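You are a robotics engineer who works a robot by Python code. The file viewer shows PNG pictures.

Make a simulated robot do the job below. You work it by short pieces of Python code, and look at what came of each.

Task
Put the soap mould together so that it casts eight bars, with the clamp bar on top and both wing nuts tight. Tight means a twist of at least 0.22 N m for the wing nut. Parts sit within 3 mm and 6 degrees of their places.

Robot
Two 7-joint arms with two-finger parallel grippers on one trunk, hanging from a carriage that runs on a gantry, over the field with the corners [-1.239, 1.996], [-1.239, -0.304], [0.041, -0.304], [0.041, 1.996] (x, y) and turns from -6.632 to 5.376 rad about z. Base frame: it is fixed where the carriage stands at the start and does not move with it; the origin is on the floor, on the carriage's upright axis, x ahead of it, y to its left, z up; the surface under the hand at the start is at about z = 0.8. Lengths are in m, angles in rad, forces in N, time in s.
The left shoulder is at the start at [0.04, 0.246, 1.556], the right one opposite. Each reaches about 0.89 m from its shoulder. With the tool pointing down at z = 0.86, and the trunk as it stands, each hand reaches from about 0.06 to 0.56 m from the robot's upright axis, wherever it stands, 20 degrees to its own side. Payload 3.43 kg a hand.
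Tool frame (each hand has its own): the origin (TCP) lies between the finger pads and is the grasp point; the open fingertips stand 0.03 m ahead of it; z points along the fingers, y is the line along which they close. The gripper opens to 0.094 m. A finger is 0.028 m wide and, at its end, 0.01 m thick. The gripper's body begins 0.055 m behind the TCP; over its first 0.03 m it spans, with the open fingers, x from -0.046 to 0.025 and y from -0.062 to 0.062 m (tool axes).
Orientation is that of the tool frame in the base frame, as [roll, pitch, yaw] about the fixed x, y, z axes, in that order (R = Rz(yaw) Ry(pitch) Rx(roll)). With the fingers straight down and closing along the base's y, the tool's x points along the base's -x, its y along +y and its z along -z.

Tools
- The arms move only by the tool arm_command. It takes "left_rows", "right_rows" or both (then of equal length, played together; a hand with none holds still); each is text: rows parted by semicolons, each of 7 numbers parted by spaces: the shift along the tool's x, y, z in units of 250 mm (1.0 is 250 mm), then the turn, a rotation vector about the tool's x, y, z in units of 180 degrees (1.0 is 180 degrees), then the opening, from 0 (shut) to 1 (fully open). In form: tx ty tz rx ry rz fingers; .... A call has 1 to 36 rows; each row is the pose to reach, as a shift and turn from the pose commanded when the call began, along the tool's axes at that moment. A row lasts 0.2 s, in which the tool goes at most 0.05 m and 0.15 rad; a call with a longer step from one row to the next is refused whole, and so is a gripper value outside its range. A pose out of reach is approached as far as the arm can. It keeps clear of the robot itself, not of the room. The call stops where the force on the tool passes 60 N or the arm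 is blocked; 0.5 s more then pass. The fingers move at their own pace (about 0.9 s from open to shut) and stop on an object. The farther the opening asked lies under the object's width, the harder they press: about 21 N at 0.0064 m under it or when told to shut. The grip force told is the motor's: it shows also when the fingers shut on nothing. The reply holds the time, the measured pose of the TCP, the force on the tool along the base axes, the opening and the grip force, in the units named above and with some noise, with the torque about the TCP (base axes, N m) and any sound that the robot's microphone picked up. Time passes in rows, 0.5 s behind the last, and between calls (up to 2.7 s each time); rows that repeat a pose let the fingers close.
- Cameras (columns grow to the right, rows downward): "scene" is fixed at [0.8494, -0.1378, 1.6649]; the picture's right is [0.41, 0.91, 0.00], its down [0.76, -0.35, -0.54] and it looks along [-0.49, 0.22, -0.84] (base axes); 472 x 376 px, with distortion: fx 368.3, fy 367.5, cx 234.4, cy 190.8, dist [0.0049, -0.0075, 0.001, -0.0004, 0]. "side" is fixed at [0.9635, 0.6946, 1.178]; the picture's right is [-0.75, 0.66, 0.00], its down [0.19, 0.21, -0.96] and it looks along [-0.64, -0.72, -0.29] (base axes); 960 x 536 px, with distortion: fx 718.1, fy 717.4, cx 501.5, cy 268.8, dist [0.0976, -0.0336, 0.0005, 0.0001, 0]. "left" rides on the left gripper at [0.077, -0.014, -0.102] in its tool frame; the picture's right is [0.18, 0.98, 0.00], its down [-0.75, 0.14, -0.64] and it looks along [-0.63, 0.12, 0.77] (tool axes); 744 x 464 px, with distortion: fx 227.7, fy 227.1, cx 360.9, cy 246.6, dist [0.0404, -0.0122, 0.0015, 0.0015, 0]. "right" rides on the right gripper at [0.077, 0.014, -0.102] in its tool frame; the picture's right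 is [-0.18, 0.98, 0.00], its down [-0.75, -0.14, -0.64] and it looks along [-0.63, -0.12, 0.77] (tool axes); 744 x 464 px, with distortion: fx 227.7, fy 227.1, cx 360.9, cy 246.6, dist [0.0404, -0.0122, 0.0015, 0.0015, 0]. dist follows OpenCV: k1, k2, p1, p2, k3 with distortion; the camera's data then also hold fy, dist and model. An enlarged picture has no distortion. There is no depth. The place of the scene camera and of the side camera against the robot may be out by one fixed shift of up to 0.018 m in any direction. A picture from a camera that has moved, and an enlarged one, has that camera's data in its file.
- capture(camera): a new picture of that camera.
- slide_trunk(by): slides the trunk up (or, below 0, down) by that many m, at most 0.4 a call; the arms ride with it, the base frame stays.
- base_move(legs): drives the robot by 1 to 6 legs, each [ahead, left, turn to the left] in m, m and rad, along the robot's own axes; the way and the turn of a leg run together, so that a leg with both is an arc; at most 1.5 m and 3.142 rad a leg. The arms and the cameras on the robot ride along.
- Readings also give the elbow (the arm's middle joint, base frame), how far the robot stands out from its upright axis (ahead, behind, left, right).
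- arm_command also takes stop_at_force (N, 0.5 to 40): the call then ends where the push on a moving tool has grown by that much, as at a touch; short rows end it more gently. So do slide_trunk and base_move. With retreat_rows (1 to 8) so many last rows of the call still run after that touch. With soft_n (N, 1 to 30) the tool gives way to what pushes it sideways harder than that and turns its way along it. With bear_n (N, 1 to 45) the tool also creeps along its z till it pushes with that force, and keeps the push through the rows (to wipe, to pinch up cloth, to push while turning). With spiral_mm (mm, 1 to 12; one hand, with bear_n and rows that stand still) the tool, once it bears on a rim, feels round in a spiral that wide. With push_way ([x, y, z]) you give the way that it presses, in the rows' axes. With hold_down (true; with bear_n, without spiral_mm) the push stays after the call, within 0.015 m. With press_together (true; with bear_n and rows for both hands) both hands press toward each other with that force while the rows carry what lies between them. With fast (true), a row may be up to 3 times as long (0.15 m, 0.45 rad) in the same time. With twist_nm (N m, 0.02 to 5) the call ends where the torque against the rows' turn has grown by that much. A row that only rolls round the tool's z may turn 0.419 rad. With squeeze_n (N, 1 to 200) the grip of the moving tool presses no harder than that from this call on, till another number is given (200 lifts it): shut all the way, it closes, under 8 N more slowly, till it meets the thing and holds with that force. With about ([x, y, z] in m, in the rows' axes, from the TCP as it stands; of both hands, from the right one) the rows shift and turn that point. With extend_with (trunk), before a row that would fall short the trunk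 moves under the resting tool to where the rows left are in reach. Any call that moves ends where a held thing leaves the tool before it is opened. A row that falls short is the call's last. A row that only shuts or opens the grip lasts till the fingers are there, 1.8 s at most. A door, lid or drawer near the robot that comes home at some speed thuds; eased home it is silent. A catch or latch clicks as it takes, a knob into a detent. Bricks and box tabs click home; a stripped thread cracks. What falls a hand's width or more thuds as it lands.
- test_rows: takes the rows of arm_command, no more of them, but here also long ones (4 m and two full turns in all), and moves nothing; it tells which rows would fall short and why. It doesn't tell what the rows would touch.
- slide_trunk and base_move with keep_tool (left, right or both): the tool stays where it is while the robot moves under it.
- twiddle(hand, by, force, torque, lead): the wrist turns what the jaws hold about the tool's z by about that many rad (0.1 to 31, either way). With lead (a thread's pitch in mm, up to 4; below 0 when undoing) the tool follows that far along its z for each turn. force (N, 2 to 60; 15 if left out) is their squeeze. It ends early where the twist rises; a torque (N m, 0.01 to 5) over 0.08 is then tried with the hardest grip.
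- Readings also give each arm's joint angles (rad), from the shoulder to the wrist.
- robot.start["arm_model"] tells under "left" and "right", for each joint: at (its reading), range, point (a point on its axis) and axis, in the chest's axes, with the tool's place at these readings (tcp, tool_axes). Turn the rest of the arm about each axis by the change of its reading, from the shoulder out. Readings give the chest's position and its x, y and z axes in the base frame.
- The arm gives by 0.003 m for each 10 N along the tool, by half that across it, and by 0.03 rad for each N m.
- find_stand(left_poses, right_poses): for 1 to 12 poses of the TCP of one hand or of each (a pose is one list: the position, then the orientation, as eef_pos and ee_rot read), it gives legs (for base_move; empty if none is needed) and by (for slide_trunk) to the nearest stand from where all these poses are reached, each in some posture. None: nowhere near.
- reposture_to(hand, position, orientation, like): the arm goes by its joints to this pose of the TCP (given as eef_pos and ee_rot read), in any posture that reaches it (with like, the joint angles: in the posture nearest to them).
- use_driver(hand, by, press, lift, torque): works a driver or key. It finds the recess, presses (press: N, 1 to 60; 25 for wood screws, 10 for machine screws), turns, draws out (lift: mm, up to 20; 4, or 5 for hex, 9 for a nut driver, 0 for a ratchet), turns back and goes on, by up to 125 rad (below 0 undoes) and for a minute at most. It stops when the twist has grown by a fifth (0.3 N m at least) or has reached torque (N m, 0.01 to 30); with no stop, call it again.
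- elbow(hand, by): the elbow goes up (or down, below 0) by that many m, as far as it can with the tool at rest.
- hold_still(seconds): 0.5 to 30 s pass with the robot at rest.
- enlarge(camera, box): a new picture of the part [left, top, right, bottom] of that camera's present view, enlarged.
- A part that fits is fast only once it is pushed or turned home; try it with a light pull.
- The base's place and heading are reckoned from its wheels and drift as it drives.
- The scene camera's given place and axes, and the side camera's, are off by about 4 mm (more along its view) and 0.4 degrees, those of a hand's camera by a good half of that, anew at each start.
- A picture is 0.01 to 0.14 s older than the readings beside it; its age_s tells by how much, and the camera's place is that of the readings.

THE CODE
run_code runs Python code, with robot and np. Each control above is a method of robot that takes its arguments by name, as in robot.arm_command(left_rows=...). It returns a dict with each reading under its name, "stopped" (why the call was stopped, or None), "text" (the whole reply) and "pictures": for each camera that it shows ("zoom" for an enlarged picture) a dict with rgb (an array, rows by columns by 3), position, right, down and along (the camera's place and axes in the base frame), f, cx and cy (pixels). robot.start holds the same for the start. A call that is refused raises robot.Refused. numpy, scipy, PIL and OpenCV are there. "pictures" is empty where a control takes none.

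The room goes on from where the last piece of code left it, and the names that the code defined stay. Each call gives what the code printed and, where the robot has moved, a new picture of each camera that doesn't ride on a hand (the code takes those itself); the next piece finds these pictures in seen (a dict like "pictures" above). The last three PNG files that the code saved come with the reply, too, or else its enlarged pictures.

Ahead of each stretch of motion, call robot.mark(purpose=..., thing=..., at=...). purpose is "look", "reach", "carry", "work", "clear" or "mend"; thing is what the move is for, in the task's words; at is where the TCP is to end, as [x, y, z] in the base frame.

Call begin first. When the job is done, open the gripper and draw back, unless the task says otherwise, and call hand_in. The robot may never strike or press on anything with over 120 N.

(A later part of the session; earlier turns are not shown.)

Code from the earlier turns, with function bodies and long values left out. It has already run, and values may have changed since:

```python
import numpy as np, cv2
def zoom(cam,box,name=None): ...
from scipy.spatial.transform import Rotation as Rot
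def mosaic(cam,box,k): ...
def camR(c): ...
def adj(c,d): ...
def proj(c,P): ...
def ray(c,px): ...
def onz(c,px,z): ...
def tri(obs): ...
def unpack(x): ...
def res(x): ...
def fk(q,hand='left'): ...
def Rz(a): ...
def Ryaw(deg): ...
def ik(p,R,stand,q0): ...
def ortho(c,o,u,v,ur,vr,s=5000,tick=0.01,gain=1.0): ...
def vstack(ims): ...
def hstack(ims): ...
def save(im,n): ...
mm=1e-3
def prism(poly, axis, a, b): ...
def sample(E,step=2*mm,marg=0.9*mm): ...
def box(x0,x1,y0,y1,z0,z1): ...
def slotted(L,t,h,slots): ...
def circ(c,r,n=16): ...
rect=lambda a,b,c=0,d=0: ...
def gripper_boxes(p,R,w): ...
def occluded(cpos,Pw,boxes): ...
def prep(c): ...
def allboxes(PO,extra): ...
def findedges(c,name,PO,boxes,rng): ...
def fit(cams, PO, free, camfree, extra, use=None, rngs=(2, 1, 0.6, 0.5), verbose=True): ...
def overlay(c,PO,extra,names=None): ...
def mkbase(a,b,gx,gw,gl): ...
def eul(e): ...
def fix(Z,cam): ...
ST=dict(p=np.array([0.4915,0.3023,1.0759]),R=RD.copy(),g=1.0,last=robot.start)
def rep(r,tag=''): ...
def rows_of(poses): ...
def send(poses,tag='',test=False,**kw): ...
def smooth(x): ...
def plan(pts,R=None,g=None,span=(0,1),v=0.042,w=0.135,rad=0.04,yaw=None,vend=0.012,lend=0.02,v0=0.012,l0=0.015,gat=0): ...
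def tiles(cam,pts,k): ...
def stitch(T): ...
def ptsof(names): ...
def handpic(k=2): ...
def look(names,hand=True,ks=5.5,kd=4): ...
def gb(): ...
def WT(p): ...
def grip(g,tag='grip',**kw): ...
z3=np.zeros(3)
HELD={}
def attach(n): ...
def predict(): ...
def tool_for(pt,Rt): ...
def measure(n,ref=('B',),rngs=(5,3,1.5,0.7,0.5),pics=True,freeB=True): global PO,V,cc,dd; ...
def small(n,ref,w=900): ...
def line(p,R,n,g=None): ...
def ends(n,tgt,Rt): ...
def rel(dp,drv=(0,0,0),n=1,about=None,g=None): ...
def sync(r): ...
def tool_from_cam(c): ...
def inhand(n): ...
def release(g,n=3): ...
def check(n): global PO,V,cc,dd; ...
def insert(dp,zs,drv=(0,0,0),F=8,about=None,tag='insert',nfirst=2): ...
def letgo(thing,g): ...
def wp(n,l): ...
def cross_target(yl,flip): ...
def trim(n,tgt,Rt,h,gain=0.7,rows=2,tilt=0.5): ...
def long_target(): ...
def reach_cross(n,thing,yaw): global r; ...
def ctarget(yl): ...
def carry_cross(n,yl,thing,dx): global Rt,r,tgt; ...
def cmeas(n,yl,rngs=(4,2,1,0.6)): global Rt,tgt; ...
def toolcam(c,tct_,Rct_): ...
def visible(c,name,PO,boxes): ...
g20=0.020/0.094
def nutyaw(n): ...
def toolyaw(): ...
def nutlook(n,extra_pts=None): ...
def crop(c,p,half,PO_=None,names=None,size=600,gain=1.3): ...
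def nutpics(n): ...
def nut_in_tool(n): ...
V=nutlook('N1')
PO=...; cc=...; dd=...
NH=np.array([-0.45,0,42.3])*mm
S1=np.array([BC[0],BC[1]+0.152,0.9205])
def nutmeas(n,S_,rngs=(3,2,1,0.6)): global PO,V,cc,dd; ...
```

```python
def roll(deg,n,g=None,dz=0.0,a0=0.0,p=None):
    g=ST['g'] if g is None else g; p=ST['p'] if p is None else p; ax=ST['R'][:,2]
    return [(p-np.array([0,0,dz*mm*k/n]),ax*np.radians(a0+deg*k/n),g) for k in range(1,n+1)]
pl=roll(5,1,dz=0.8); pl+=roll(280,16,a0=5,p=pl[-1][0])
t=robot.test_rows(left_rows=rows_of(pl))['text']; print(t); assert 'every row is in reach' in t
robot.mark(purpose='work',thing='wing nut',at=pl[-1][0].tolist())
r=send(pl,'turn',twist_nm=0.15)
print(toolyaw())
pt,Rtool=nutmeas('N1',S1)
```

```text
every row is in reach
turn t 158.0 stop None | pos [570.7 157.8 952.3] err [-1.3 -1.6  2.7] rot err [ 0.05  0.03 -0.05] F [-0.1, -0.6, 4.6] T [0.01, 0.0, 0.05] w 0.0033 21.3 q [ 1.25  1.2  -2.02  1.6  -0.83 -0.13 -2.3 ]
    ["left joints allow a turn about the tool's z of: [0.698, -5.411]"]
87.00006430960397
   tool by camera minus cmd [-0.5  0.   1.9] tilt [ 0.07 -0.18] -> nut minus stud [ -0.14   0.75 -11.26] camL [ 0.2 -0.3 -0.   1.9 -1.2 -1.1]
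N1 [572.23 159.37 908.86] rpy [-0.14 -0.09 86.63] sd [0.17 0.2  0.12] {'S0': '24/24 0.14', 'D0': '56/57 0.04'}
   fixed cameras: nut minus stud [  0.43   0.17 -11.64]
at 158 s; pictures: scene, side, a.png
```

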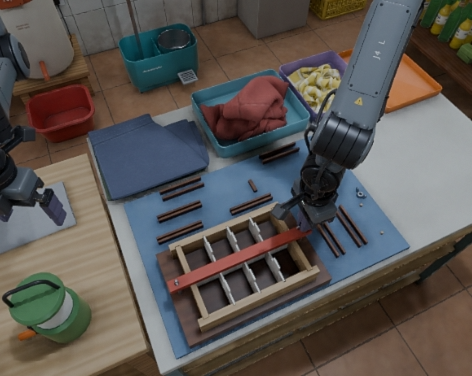

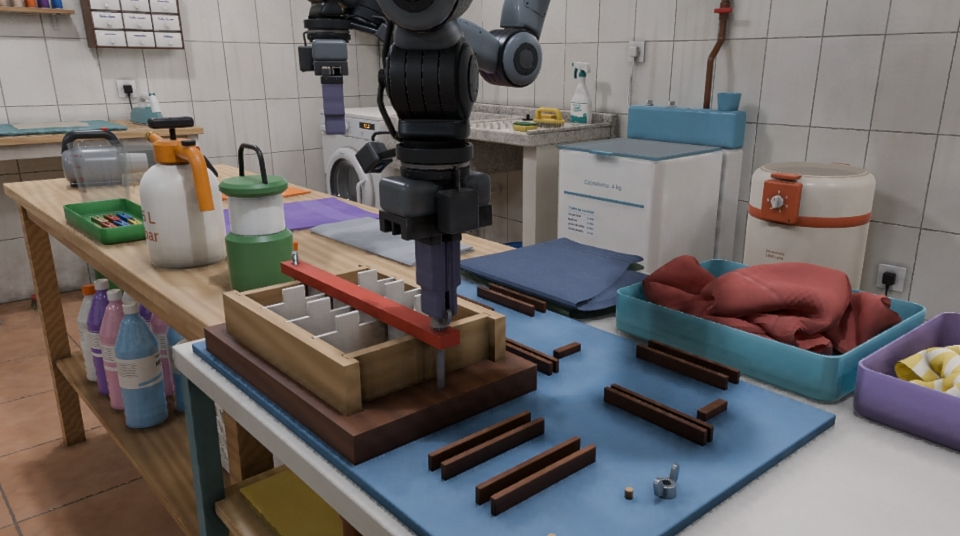

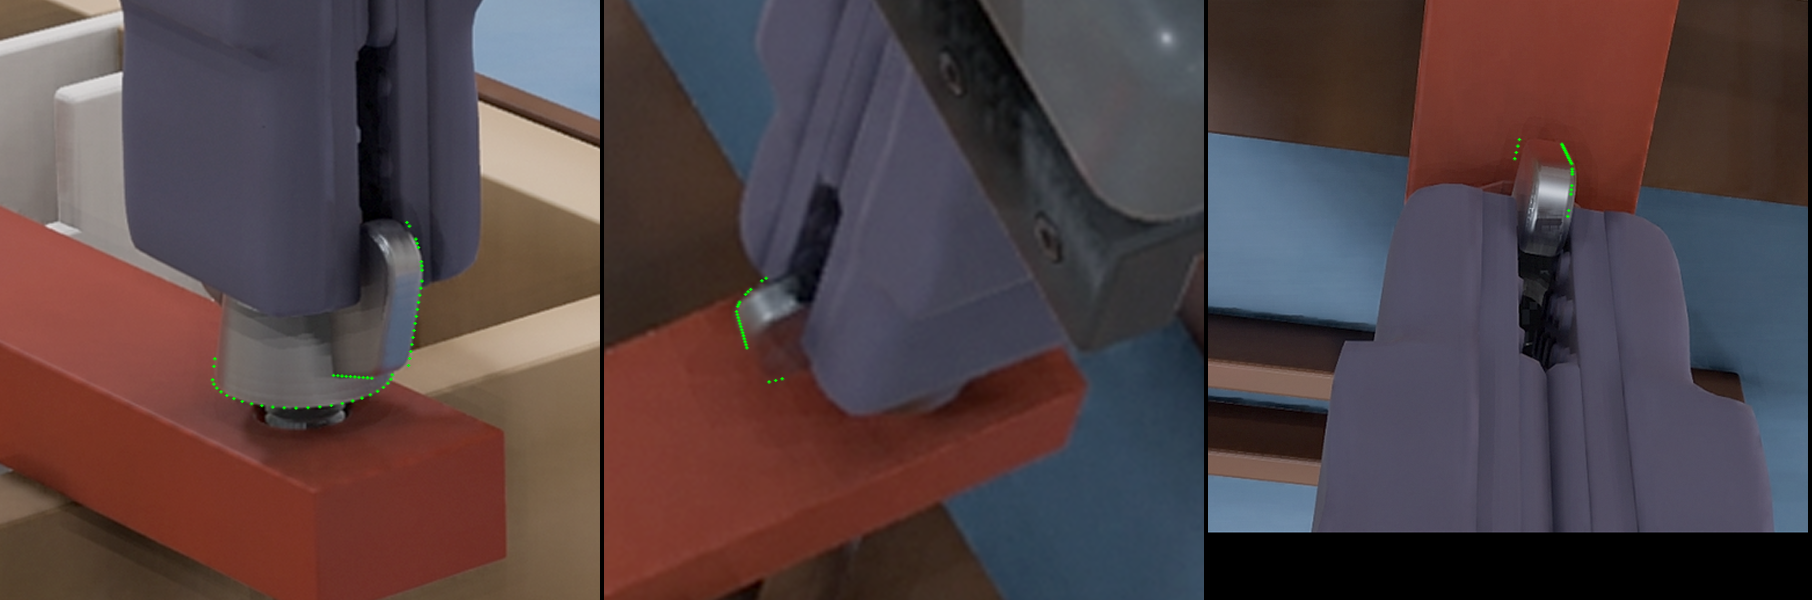

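```python
gO=0.048/0.094
HELD.clear()
pl=[(ST['p'].copy(),z3,gO)]+roll(-270,12,g=gO,dz=4.0)
try:
    t=robot.test_rows(left_rows=rows_of(pl))['text']; print(t)
except robot.Refused as ex: print('refused',ex)
r=send(release(gO,1),'open'); assert r['left_grip_width']>0.045
def nutfit(n,S_,yawguess=None,zguess=None,hand=True,bar=False):
    global V,PO,cc,dd
    if yawguess is not None: PO[n][2]=Rz(np.radians(yawguess))
    PO[n][1]=np.array([S_[0],S_[1],PO[n][1][2] if zguess is None else zguess])
    t=PO[n][1]; pts=np.array([t+[a,b,c] for a in(-.02,.02) for b in(-.02,.02) for c in(-0.012,.028)])
    V={'S':[stitch(tiles('scene',pts,6))],'D':[stitch(tiles('side',pts,6))],'L':[handpic(),fix(zoom('left',[311,165,435,242]),'left')]}
    keep={k:v for k,v in PO.items() if k!=n}
    _,c1,dd=fit({'L':V['L']},keep,{},{'L':np.array([2e-3]*3+[.004]*3)},gb(),rngs=(3,2,1,0.6),verbose=False); V['L']=c1['L']
    PO,cc,_=fit(V,PO,{n:np.array([.4e-3,.4e-3,1e-3,.01,.01,.1])},{},gb(),rngs=(2.5,1.5,1,0.6))
    p,R=tool_from_cam(cc['L'][0]); tip=p+R@[0,0,0.022]
    print('   nut over bar %.2f mm, yaw %.1f; tool yaw %.1f; pad centre minus stud'%((PO[n][1][2]-0.9045)*1e3,nutyaw(n),toolyaw()),np.round((tip-S_)[:2]*1e3,2),'tips over bar %.1f'%((p[2]-0.03-0.9045)*1e3)); nutpics(n)
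nutfit('N1',S1)
```

```text
every row is in reach
open t 159.3 stop None | pos [570.8 157.9 952.3] err [-1.2 -1.5  2.7] rot err [ 0.05  0.03 -0.05] F [0.0, 0.3, -0.2] T [0.0, 0.01, -0.01] w 0.048 0.0 q [ 1.25  1.2  -2.02  1.6  -0.83 -0.13 -2.3 ]
    ["left joints allow a turn about the tool's z of: [0.698, -5.411]"]
N1 [571.6  159.21 908.66] rpy [ 0.08  0.01 87.24] sd [0.06 0.1  0.09] {'S0': '84/85 0.28', 'D0': '126/136 0.17', 'L0': '126/155 0.10', 'L1': '132/161 0.07'}
   nut over bar 4.16 mm, yaw 87.2; tool yaw 87.0; pad centre minus stud [-0.22  0.36] tips over bar 17.1
at 159 s; pictures: scene, side, a.png
```

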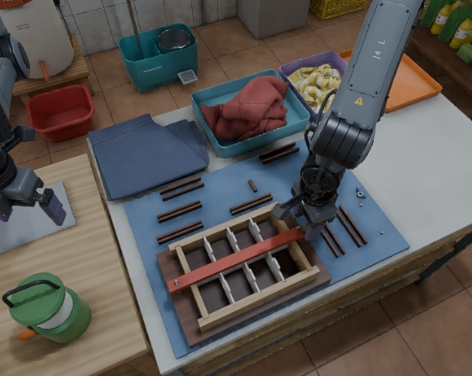

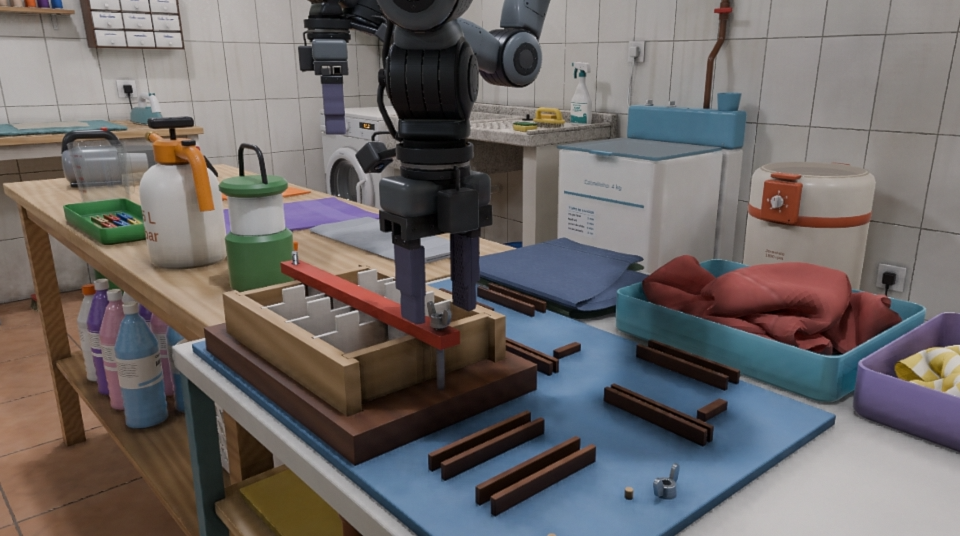

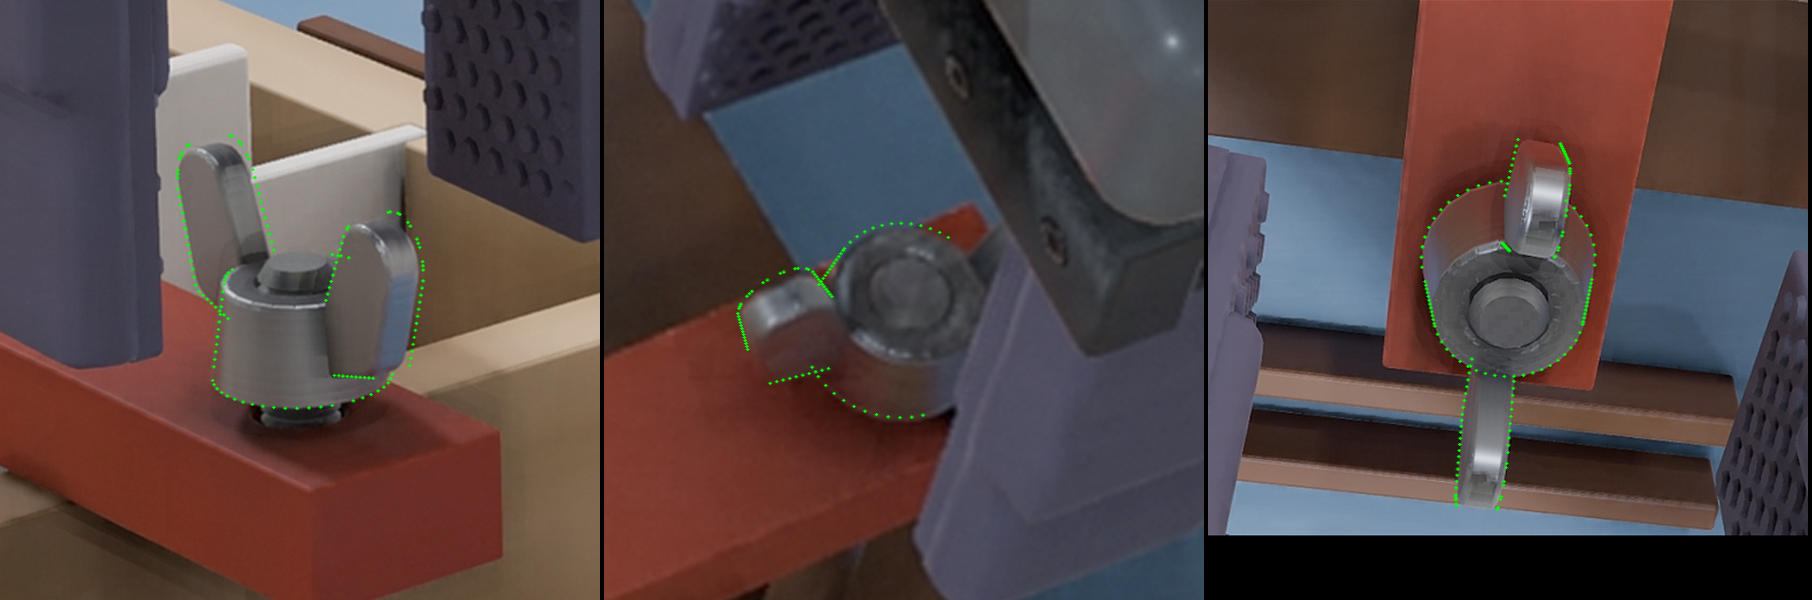

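```python
try: r=send(roll(-270,12,g=gO,dz=5.5),'back')
except robot.Refused as ex:
    print('refused',ex); r=send(roll(-5,1,g=gO,dz=5.5)+roll(-265,12,g=gO,a0=-5,p=ST['p']-[0,0,0.0055]),'back')
nutfit('N1',S1)
```

```text
back t 162.3 stop None | pos [570.8 160.3 945.3] err [-1.2  0.9  1.2] rot err [ 0.07 -0.12  0.04] F [-0.6, 0.3, 0.3] T [0.0, 0.01, -0.01] w 0.048 0.0 q [ 0.81  1.22 -1.44  1.56 -0.97 -0.24  2.28]
    ["left joints allow a turn about the tool's z of: [5.411, -0.698]"]
N1 [571.96 159.02 908.62] rpy [-0.19 -0.12 85.6 ] sd [0.08 0.07 0.1 ] {'S0': '61/61 0.11', 'D0': '74/76 0.13', 'L0': '158/168 0.16', 'L1': '155/172 0.08'}
   nut over bar 4.12 mm, yaw 85.6; tool yaw -3.0; pad centre minus stud [0.18 0.98] tips over bar 11.0
at 162 s; pictures: scene, side, a.png
```

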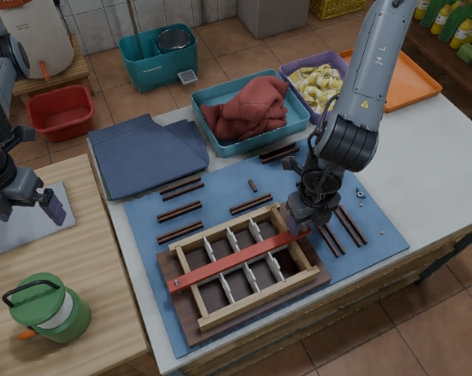

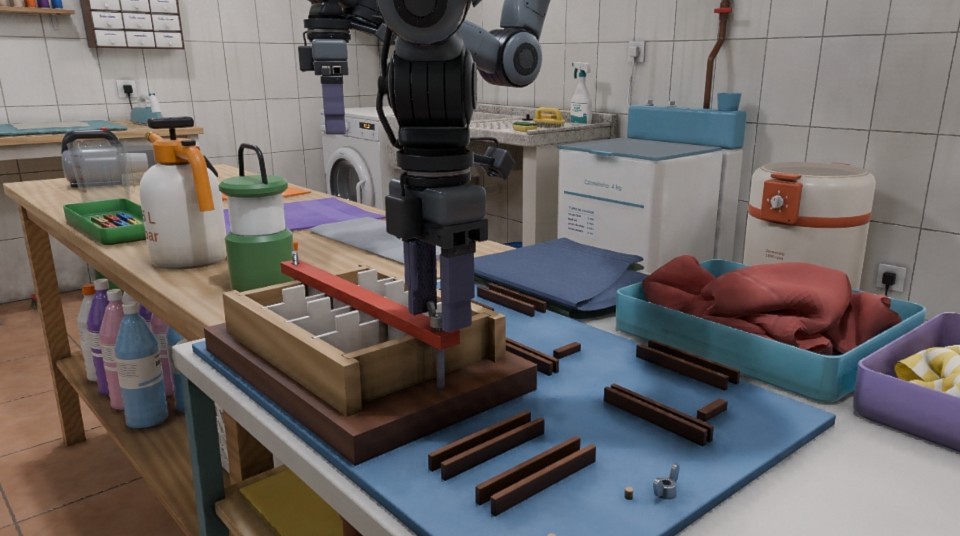

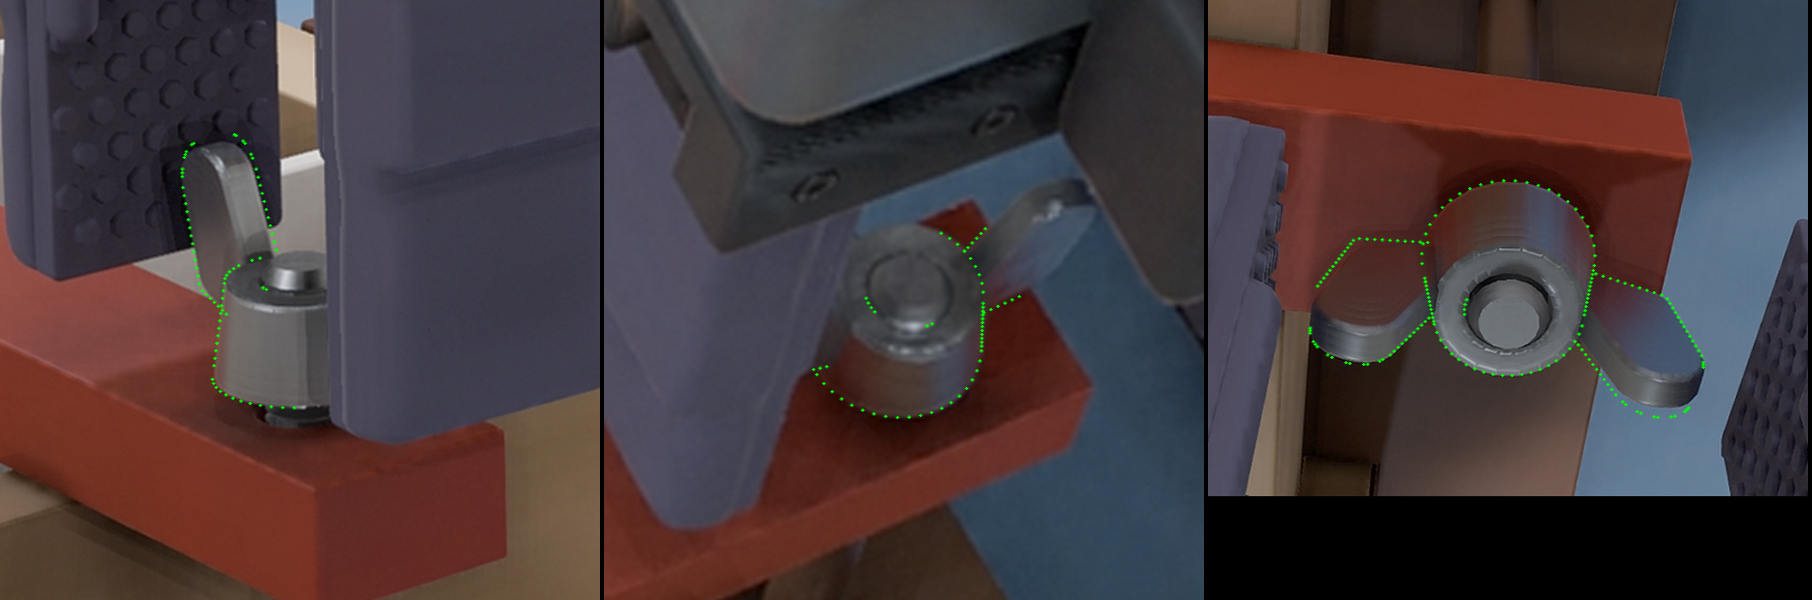

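```python
gC=0.034/0.094
r=send(rel((0,-0.3,0),g=gC),'close')
assert 0.035<r['left_grip_width']<0.040
r=send(roll(180,8,dz=0.625),'turn',twist_nm=0.12); assert r['stopped'] is None
r=send(release(gO,1)+roll(-180,8,g=gO),'back')
nutfit('N1',S1,zguess=PO['N1'][1][2]-0.000625)
```

```text
close t 163.1 stop None | pos [570.9 158.5 946.2] err [-1.1 -0.6  2.1] rot err [0.09 0.06 0.1 ] F [-1.4, -1.8, 0.5] T [0.04, 0.02, -0.03] w 0.0371 9.7 q [ 0.81  1.21 -1.44  1.56 -0.97 -0.24  2.29]
    ["left joints allow a turn about the tool's z of: [5.411, -0.698]"]
turn t 165.1 stop None | pos [570.4 158.1 943.5] err [-1.6 -1.   0. ] rot err [-0.27  0.07 -0.09] F [-2.0, -1.7, 0.2] T [0.03, 0.06, 0.0] w 0.0371 10.1 q [ 1.06  1.21 -1.79  1.57 -0.87 -0.17 -0.79]
    ["left joints allow a turn about the tool's z of: [2.269, -3.84]"]
back t 167.8 stop None | pos [571.7 158.7 943.7] err [-0.3 -0.4  0.2] rot err [0.15 0.17 0.04] F [-0.2, -0.9, -0.1] T [0.0, 0.01, 0.0] w 0.0483 0.0 q [ 0.81  1.21 -1.44  1.55 -0.97 -0.24  2.28]
    ["left joints allow a turn about the tool's z of: [5.411, -0.698]"]
N1 [572.01 159.03 908.03] rpy [-0.38 -0.1  86.08] sd [0.08 0.07 0.09] {'S0': '61/61 0.12', 'D0': '74/76 0.11', 'L0': '156/169 0.16', 'L1': '157/172 0.08'}
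   nut over bar 3.53 mm, yaw 86.1; tool yaw -3.0; pad centre minus stud [0.37 0.02] tips over bar 9.9
at 168 s; pictures: scene, side, a.png
```

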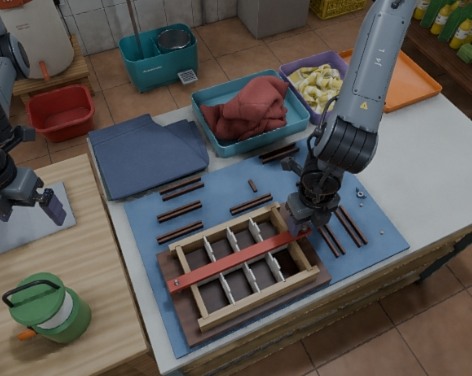

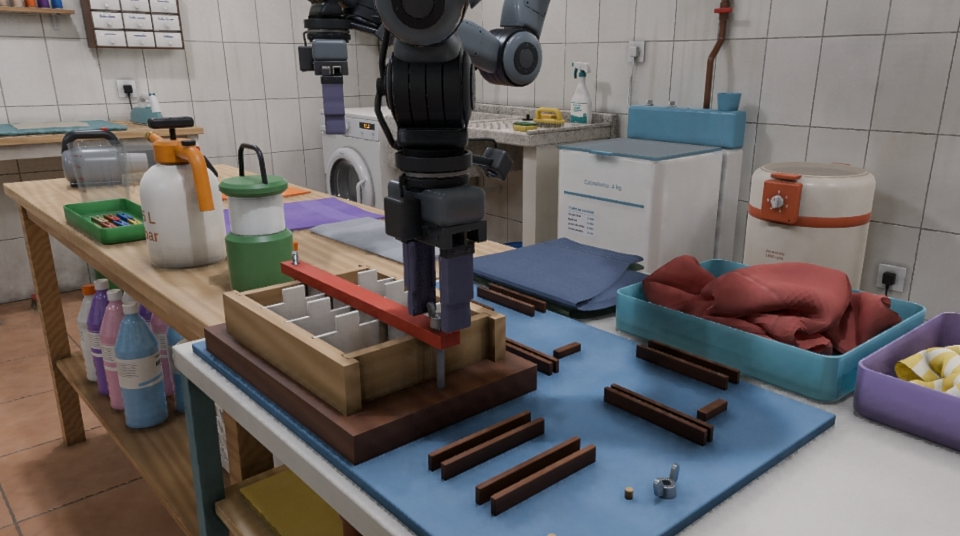

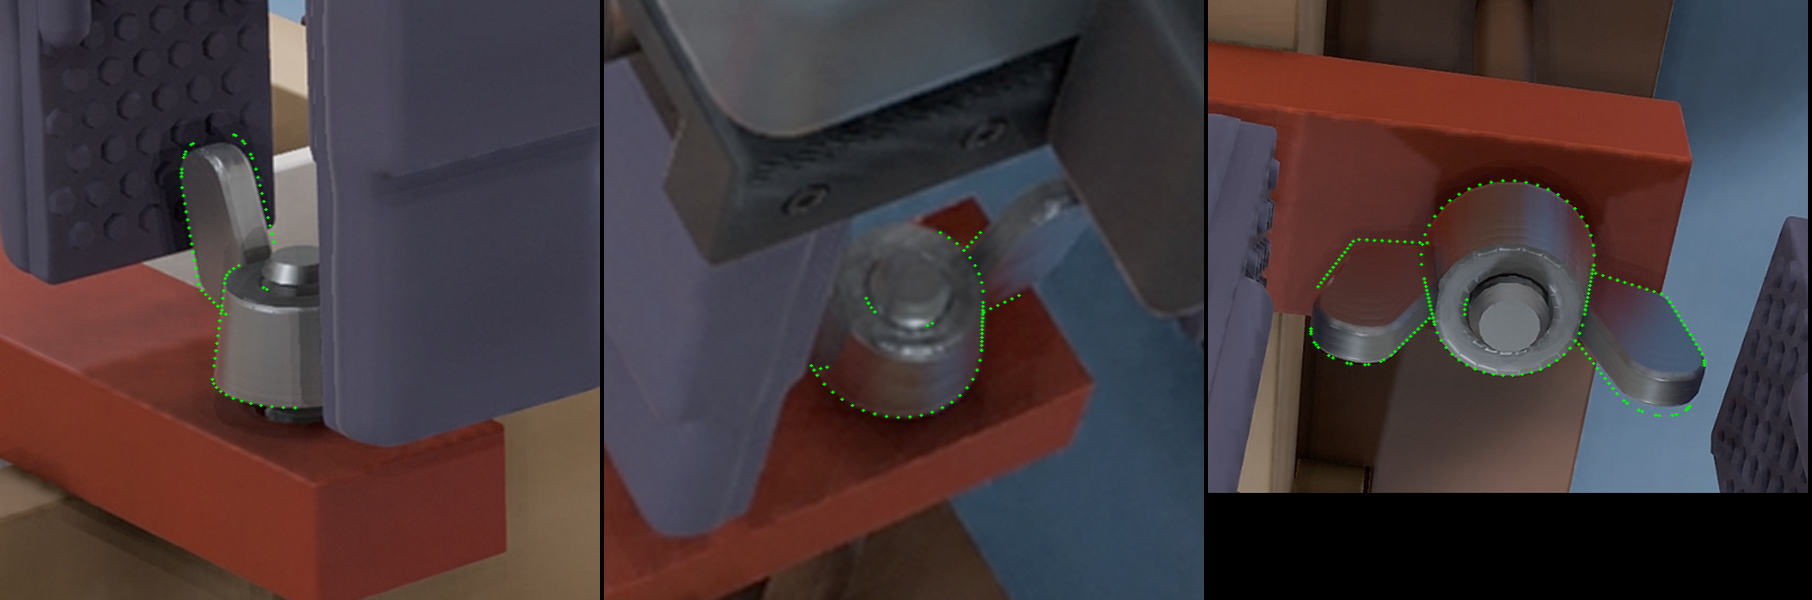

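```python
def stroke(n,back=True,tw=0.12):
    r=send(release(gC,1)+roll(180,8,g=gC,dz=0.625),'turn',twist_nm=tw)
    if r['stopped']: return False
    PO[n][1][2]-=0.000625
    if back: send(release(gO,1)+roll(-180,8,g=gO),'back')
    return True
robot.mark(purpose='work',thing='wing nut',at=(ST['p']-[0,0,0.0025]).tolist())
for i in range(4):
    if not stroke('N1'): break
nutfit('N1',S1)
```

```text
turn t 170.5 stop None | pos [571.4 158.1 944.4] err [-0.6 -1.   1.6] rot err [-0.19  0.36 -0.21] F [-2.8, -1.2, -0.4] T [-0.02, 0.07, 0.02] w 0.0371 9.9 q [ 1.08  1.2  -1.81  1.57 -0.87 -0.16 -0.79]
    ["left joints allow a turn about the tool's z of: [2.269, -3.84]"]
back t 173.2 stop None | pos [573.4 158.1 944.9] err [ 1.4 -1.   2.1] rot err [ 0.2  -0.06  0.16] F [-0.1, 0.0, -0.1] T [0.0, -0.01, 0.02] w 0.048 0.1 q [ 0.8   1.21 -1.43  1.55 -0.98 -0.24  2.28]
    ["left joints allow a turn about the tool's z of: [5.411, -0.698]"]
turn t 175.7 stop None | pos [570.2 158.  944.7] err [-1.8 -1.1  2.5] rot err [-0.04  0.   -0.44] F [-2.6, -1.8, 2.0] T [-0.05, 0.07, 0.03] w 0.0371 9.5 q [ 1.1   1.21 -1.83  1.58 -0.87 -0.16 -0.78]
    ["left joints allow a turn about the tool's z of: [2.269, -3.84]"]
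back t 178.4 stop None | pos [571.9 158.1 944.3] err [-0.1 -1.   2.1] rot err [0.15 0.11 0.33] F [-0.3, 0.9, -0.1] T [0.02, 0.01, -0.03] w 0.0482 0.1 q [ 0.79  1.21 -1.42  1.55 -0.98 -0.24  2.28]
    ["left joints allow a turn about the tool's z of: [5.411, -0.698]"]
turn t 181.1 stop None | pos [570.9 157.9 943.2] err [-1.1 -1.2  1.6] rot err [-0.16 -0.05 -0.04] F [-1.6, -0.8, 1.5] T [-0.02, 0.0, 0.0] w 0.0372 9.7 q [ 1.08  1.2  -1.81  1.57 -0.86 -0.17 -0.78]
    ["left joints allow a turn about the tool's z of: [2.269, -3.84]"]
back t 183.6 stop None | pos [571.3 157.7 943.3] err [-0.7 -1.4  1.7] rot err [-0.04 -0.05  0.04] F [0.0, 0.0, 0.3] T [-0.01, -0.03, 0.02] w 0.0481 0.0 q [ 0.79  1.21 -1.42  1.56 -0.97 -0.24  2.28]
    ["left joints allow a turn about the tool's z of: [5.411, -0.698]"]
turn t 186.3 stop None | pos [571.3 158.  942.5] err [-0.7 -1.1  1.5] rot err [-0.14  0.3  -0.38] F [-0.6, 0.3, 0.5] T [-0.02, -0.01, 0.0] w 0.0372 10.7 q [ 1.1   1.2  -1.83  1.57 -0.87 -0.16 -0.78]
    ["left joints allow a turn about the tool's z of: [2.269, -3.84]"]
back t 188.8 stop None | pos [571.8 158.2 943. ] err [-0.2 -0.9  2. ] rot err [ 0.08 -0.12  0.27] F [-0.1, 0.1, -0.1] T [-0.01, 0.0, -0.02] w 0.0483 0.1 q [ 0.79  1.21 -1.42  1.55 -0.97 -0.24  2.28]
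    ["left joints allow a turn about the tool's z of: [5.411, -0.698]"]
N1 [572.08 159.05 905.52] rpy [-0.59 -0.05 89.54] sd [0.08 0.08 0.1 ] {'S0': '58/61 0.16', 'D0': '72/76 0.11', 'L0': '153/164 0.20', 'L1': '152/164 0.11'}
   nut over bar 1.02 mm, yaw 89.5; tool yaw -3.0; pad centre minus stud [0.6  0.16] tips over bar 8.8
at 189 s; pictures: scene, side, a.png
```

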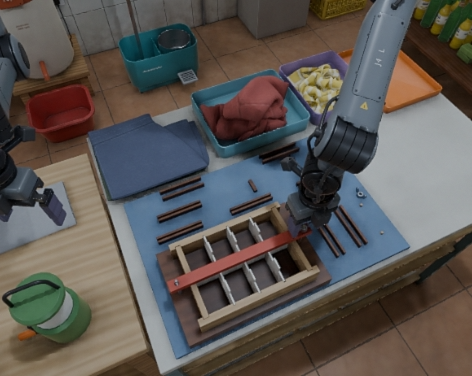

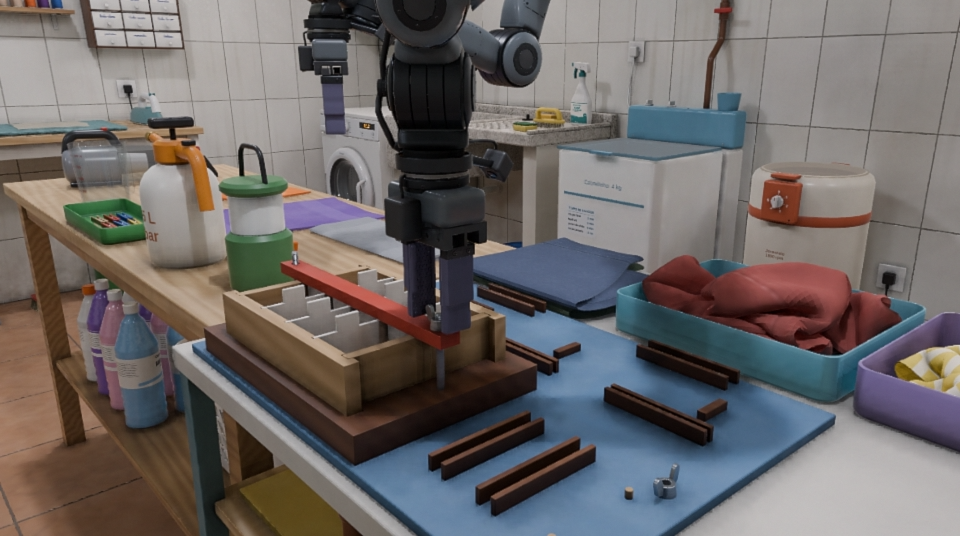

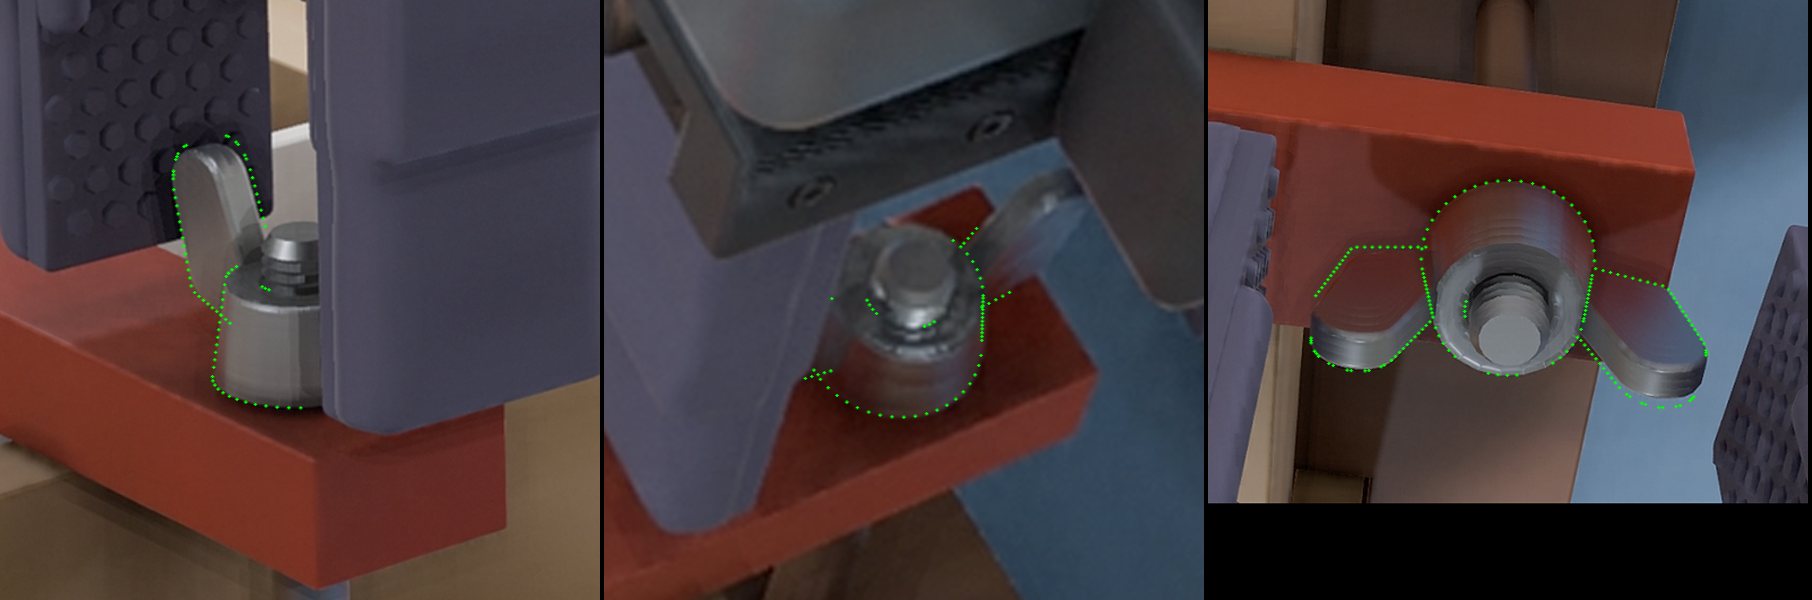

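```python
ok=stroke('N1',tw=0.08)
if ok:
    y0=toolyaw(); R0=ST['R'].copy(); p0=ST['p'].copy()
    gF=0.0
    pl=release(gF,1)+roll(45,3,g=gF,dz=0.15); pl+=roll(90,12,g=gF,a0=45,p=pl[-1][0],dz=0.25)
    r=send(pl,'snug',twist_nm=0.1); print(r['text'])
    Rm=eul(r['left_ee_rot']); print('turned',np.degrees(Rot.from_matrix(R0.T@Rm).as_rotvec()))
```

```text
turn t 191.8 stop None | pos [571.6 157.7 942.7] err [-0.4 -1.4  2.4] rot err [ 0.01 -0.17  0.08] F [-1.8, -0.3, 0.6] T [-0.03, 0.05, 0.01] w 0.037 9.7 q [ 1.08  1.2  -1.82  1.57 -0.86 -0.17 -0.78]
    ["left joints allow a turn about the tool's z of: [2.269, -3.84]"]
back t 194.5 stop None | pos [571.8 157.5 942.9] err [-0.2 -1.6  2.6] rot err [0.2  0.05 0.27] F [1.0, -0.6, 0.0] T [-0.04, -0.03, -0.02] w 0.0482 0.0 q [ 0.78  1.2  -1.41  1.55 -0.97 -0.24  2.28]
    ["left joints allow a turn about the tool's z of: [5.411, -0.698]"]
snug t 199.1 stop None | pos [571.5 157.7 942.4] err [-0.5 -1.4  2.5] rot err [-0.13  0.15 -0.12] F [-1.0, -0.4, 3.4] T [0.02, -0.01, 0.06] w 0.0365 21.0 q [ 1.    1.2  -1.71  1.56 -0.89 -0.18 -0.02]
    ["left joints allow a turn about the tool's z of: [3.142, -3.142]"]
time: 199.1
left_eef_pos: [0.5715, 0.1577, 0.9424]
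left_ee_rot: [3.141, 0.004, 0.731]
left_ft_force: [-1.0, -0.4, 3.4]
left_wrist_torque: [0.02, -0.01, 0.06]
left_grip_width: 0.0365
left_grasp_force: 21.0
left_joint angles: [1.005, 1.204, -1.714, 1.559, -0.888, -0.183, -0.023]
left_elbow: [0.4342, 0.3301, 1.3919]
right_eef_pos: [0.3914, -0.3459, 1.0755]
right_ee_rot: [3.141, 0.001, 2.629]
right_ft_force: [0.2, -0.1, -0.6]
right_wrist_torque: [0.0, 0.0, -0.02]
right_grip_width: 0.0939
right_grasp_force: 0.1
right_joint angles: [0.239, -0.08, -0.44, 1.717, 0.077, -1.969, 0.375]
right_elbow: [0.0452, -0.3225, 1.1546]
left joints allow a turn about the tool's z of: [3.142, -3.142]
trunk travel left (down, up): [-0.626, 0.155]
robot x, y, heading: [0.0221, -0.0713, -0.51]
stands out: [0.51, 0.094, 0.618, 0.308]
chest position: [0.0199, -0.0697, 1.4756]
chest axes: [[0.8718, -0.4898, 0.0], [0.4898, 0.8718, 0.0001], [-0.0001, -0.0001, 1.0]]
turned [  0.2325  -0.0915 135.1166]
at 199 s; pictures: scene, side
```

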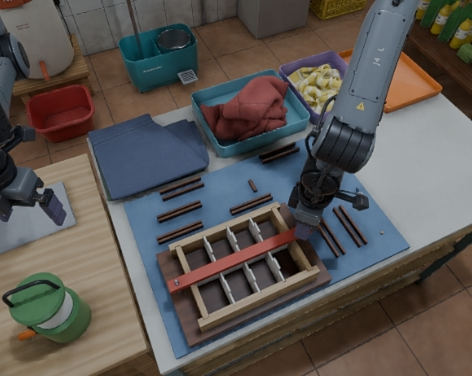

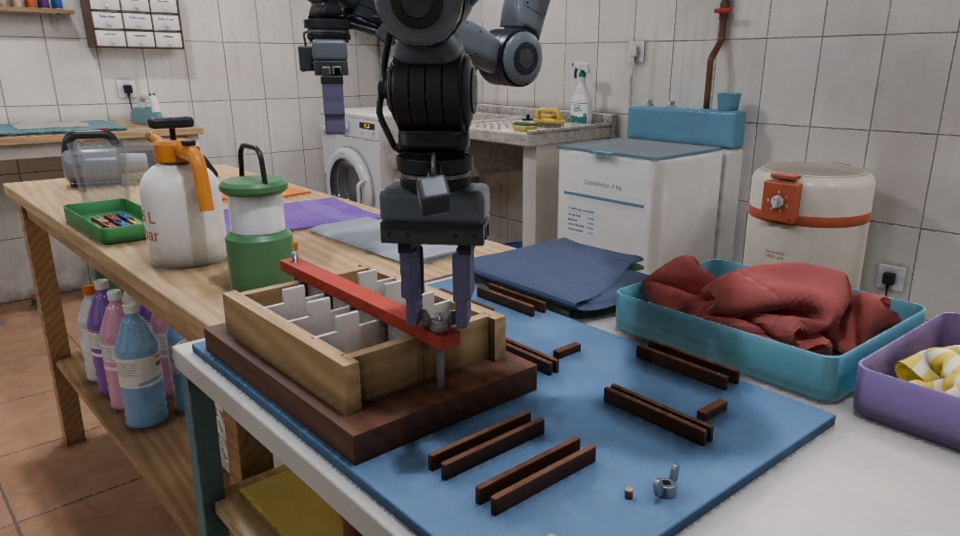

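```python
def barcheck():
    global PO
    Vb=look(['R'],hand=False,kd=5); P2,c2,_=fit(Vb,PO,{'R':np.array([1e-3,1e-3,1e-3,.01,.01,.01])},{},gb(),rngs=(2,1,0.6,0.5)); PO=P2
    print('   bar bottom at studs',[round(wp('R',(0,s*0.152,0))[2]*1e3,2) for s in(-1,1)]); return c2
c2=barcheck()
nutfit('N1',S1,yawguess=toolyaw()+92,zguess=0.9045)
save(hstack([crop(c2['D'][0],np.array([0.584,y,0.893]),0.035) for y in(-0.115,0.129)]),'b.png')
```

```text
R [572.21   6.9  892.13] rpy [-0.53 -0.14  0.13] sd [0.09 0.15 0.08] {'S0': '244/245 0.18', 'D0': '275/277 0.14'}
   bar bottom at studs [np.float64(893.54), np.float64(890.72)]
N1 [571.88 159.07 904.33] rpy [ -0.49   0.39 -43.38] sd [0.11 0.14 0.14] {'D0': '96/100 0.13', 'L0': '109/115 0.28', 'L1': '107/115 0.18'}
   nut over bar -0.17 mm, yaw -43.4; tool yaw -138.0; pad centre minus stud [ 0.16 -0.12] tips over bar 6.9
at 199 s; pictures: a.png, b.png
```

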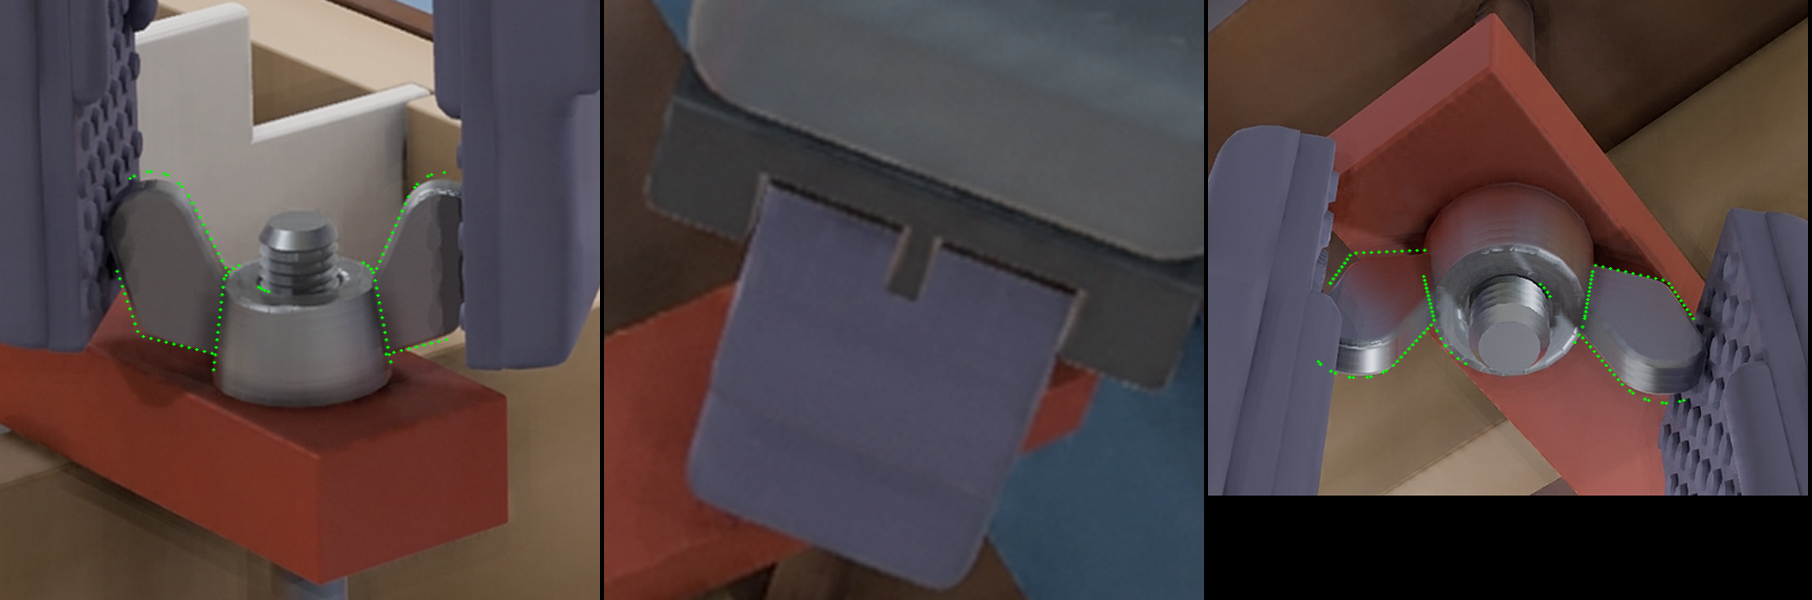

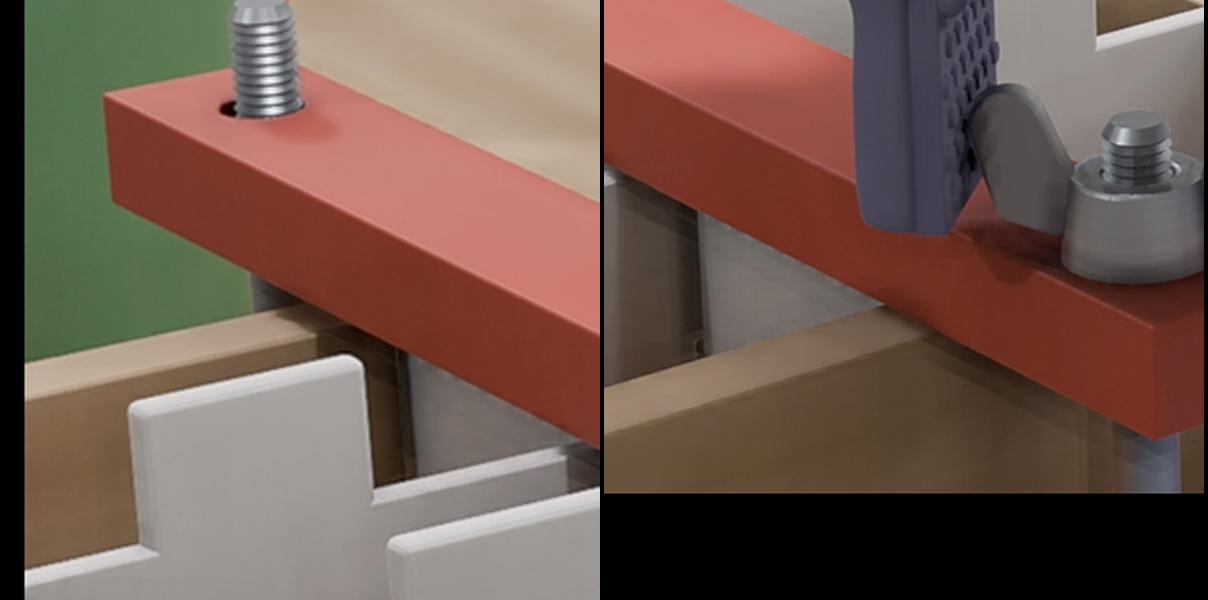

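```python
robot.mark(purpose='mend',thing='wing nut',at=ST['p'].tolist())
r=send(roll(-62,4,dz=-0.5),'ease')
c2=barcheck()
nutfit('N1',S1,yawguess=toolyaw()+94,zguess=0.9045)
```

```text
ease t 200.3 stop None | pos [571.6 157.6 942.6] err [-0.4 -1.5  2.2] rot err [ 0.02 -0.1  -0.18] F [-2.2, 0.7, 0.5] T [0.02, -0.02, -0.03] w 0.0365 20.9 q [ 0.93  1.21 -1.6   1.56 -0.92 -0.21  1.04]
    ["left joints allow a turn about the tool's z of: [4.189, -2.094]"]
R [572.     6.71 890.91] rpy [-0.01 -0.17 -0.01] sd [0.08 0.16 0.08] {'S0': '262/263 0.16', 'D0': '271/275 0.15'}
   bar bottom at studs [np.float64(890.94), np.float64(890.88)]
N1 [572.03 159.29 904.68] rpy [-0.36  0.03 21.43] sd [0.09 0.11 0.17] {'S0': '26/26 0.10', 'D0': '44/48 0.08', 'L0': '112/115 0.25', 'L1': '104/115 0.11'}
   nut over bar 0.18 mm, yaw 21.4; tool yaw -76.0; pad centre minus stud [0.54 0.27] tips over bar 7.5
at 200 s; pictures: scene, side, a.png
```

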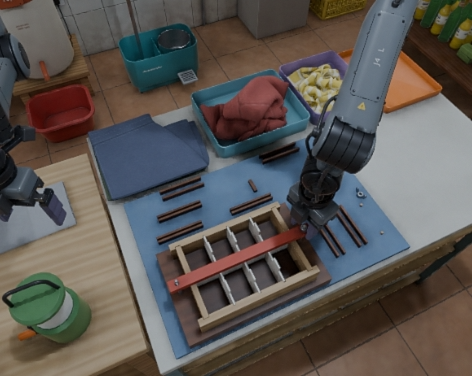

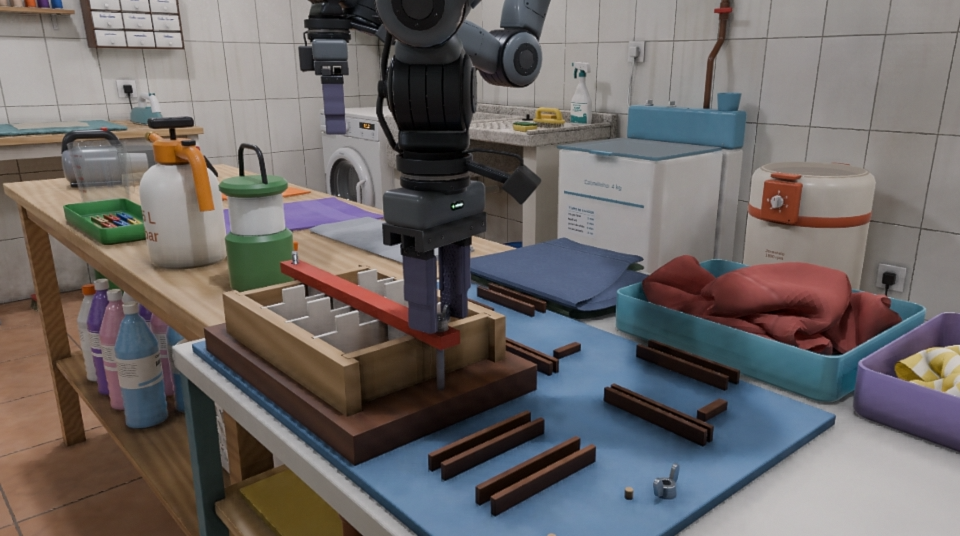

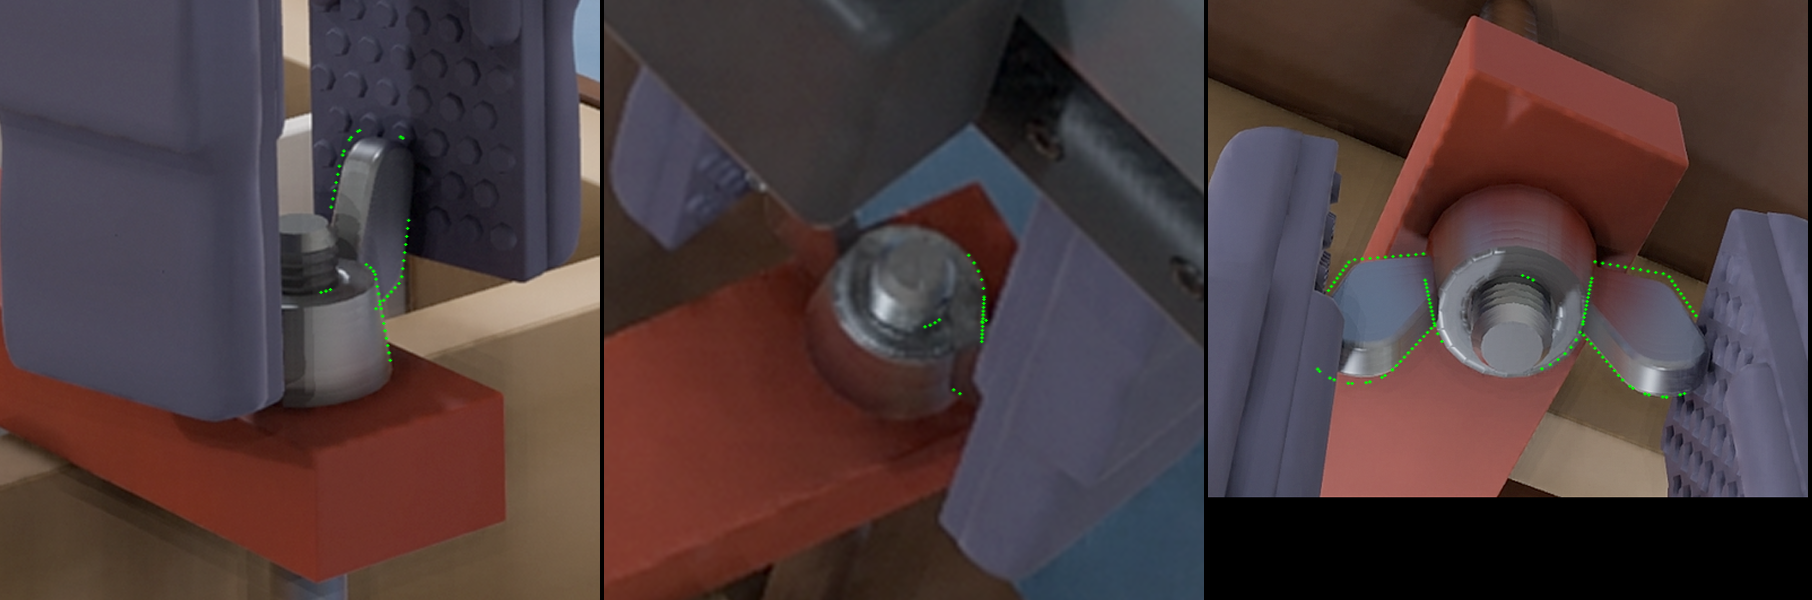

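```python
print(ST.keys()); print(ST['p'],ST['g'],toolyaw())
print(g20,gO,gC,NH,HELD)
print(PO['N1'],PO['N2'])
```

```text
dict_keys(['p', 'R', 'g', 'last', 'off'])
[0.572  0.1591 0.9404] 0.0 -75.99992942904156
0.2127659574468085 0.5106382978723404 0.3617021276595745 [-0.0005  0.      0.0423] {}
['N', array([0.572 , 0.1593, 0.9047]), array([[ 0.9309, -0.3654, -0.0018],
       [ 0.3654,  0.9308,  0.006 ],
       [-0.0005, -0.0063,  1.    ]])] ['N', array([0.5118, 0.3883, 0.8106]), array([[ 0.9902, -0.1393, -0.    ],
       [ 0.1393,  0.9902, -0.0008],
       [ 0.0001,  0.0008,  1.    ]])]
at 200 s; pictures: none, as the robot has not moved
```

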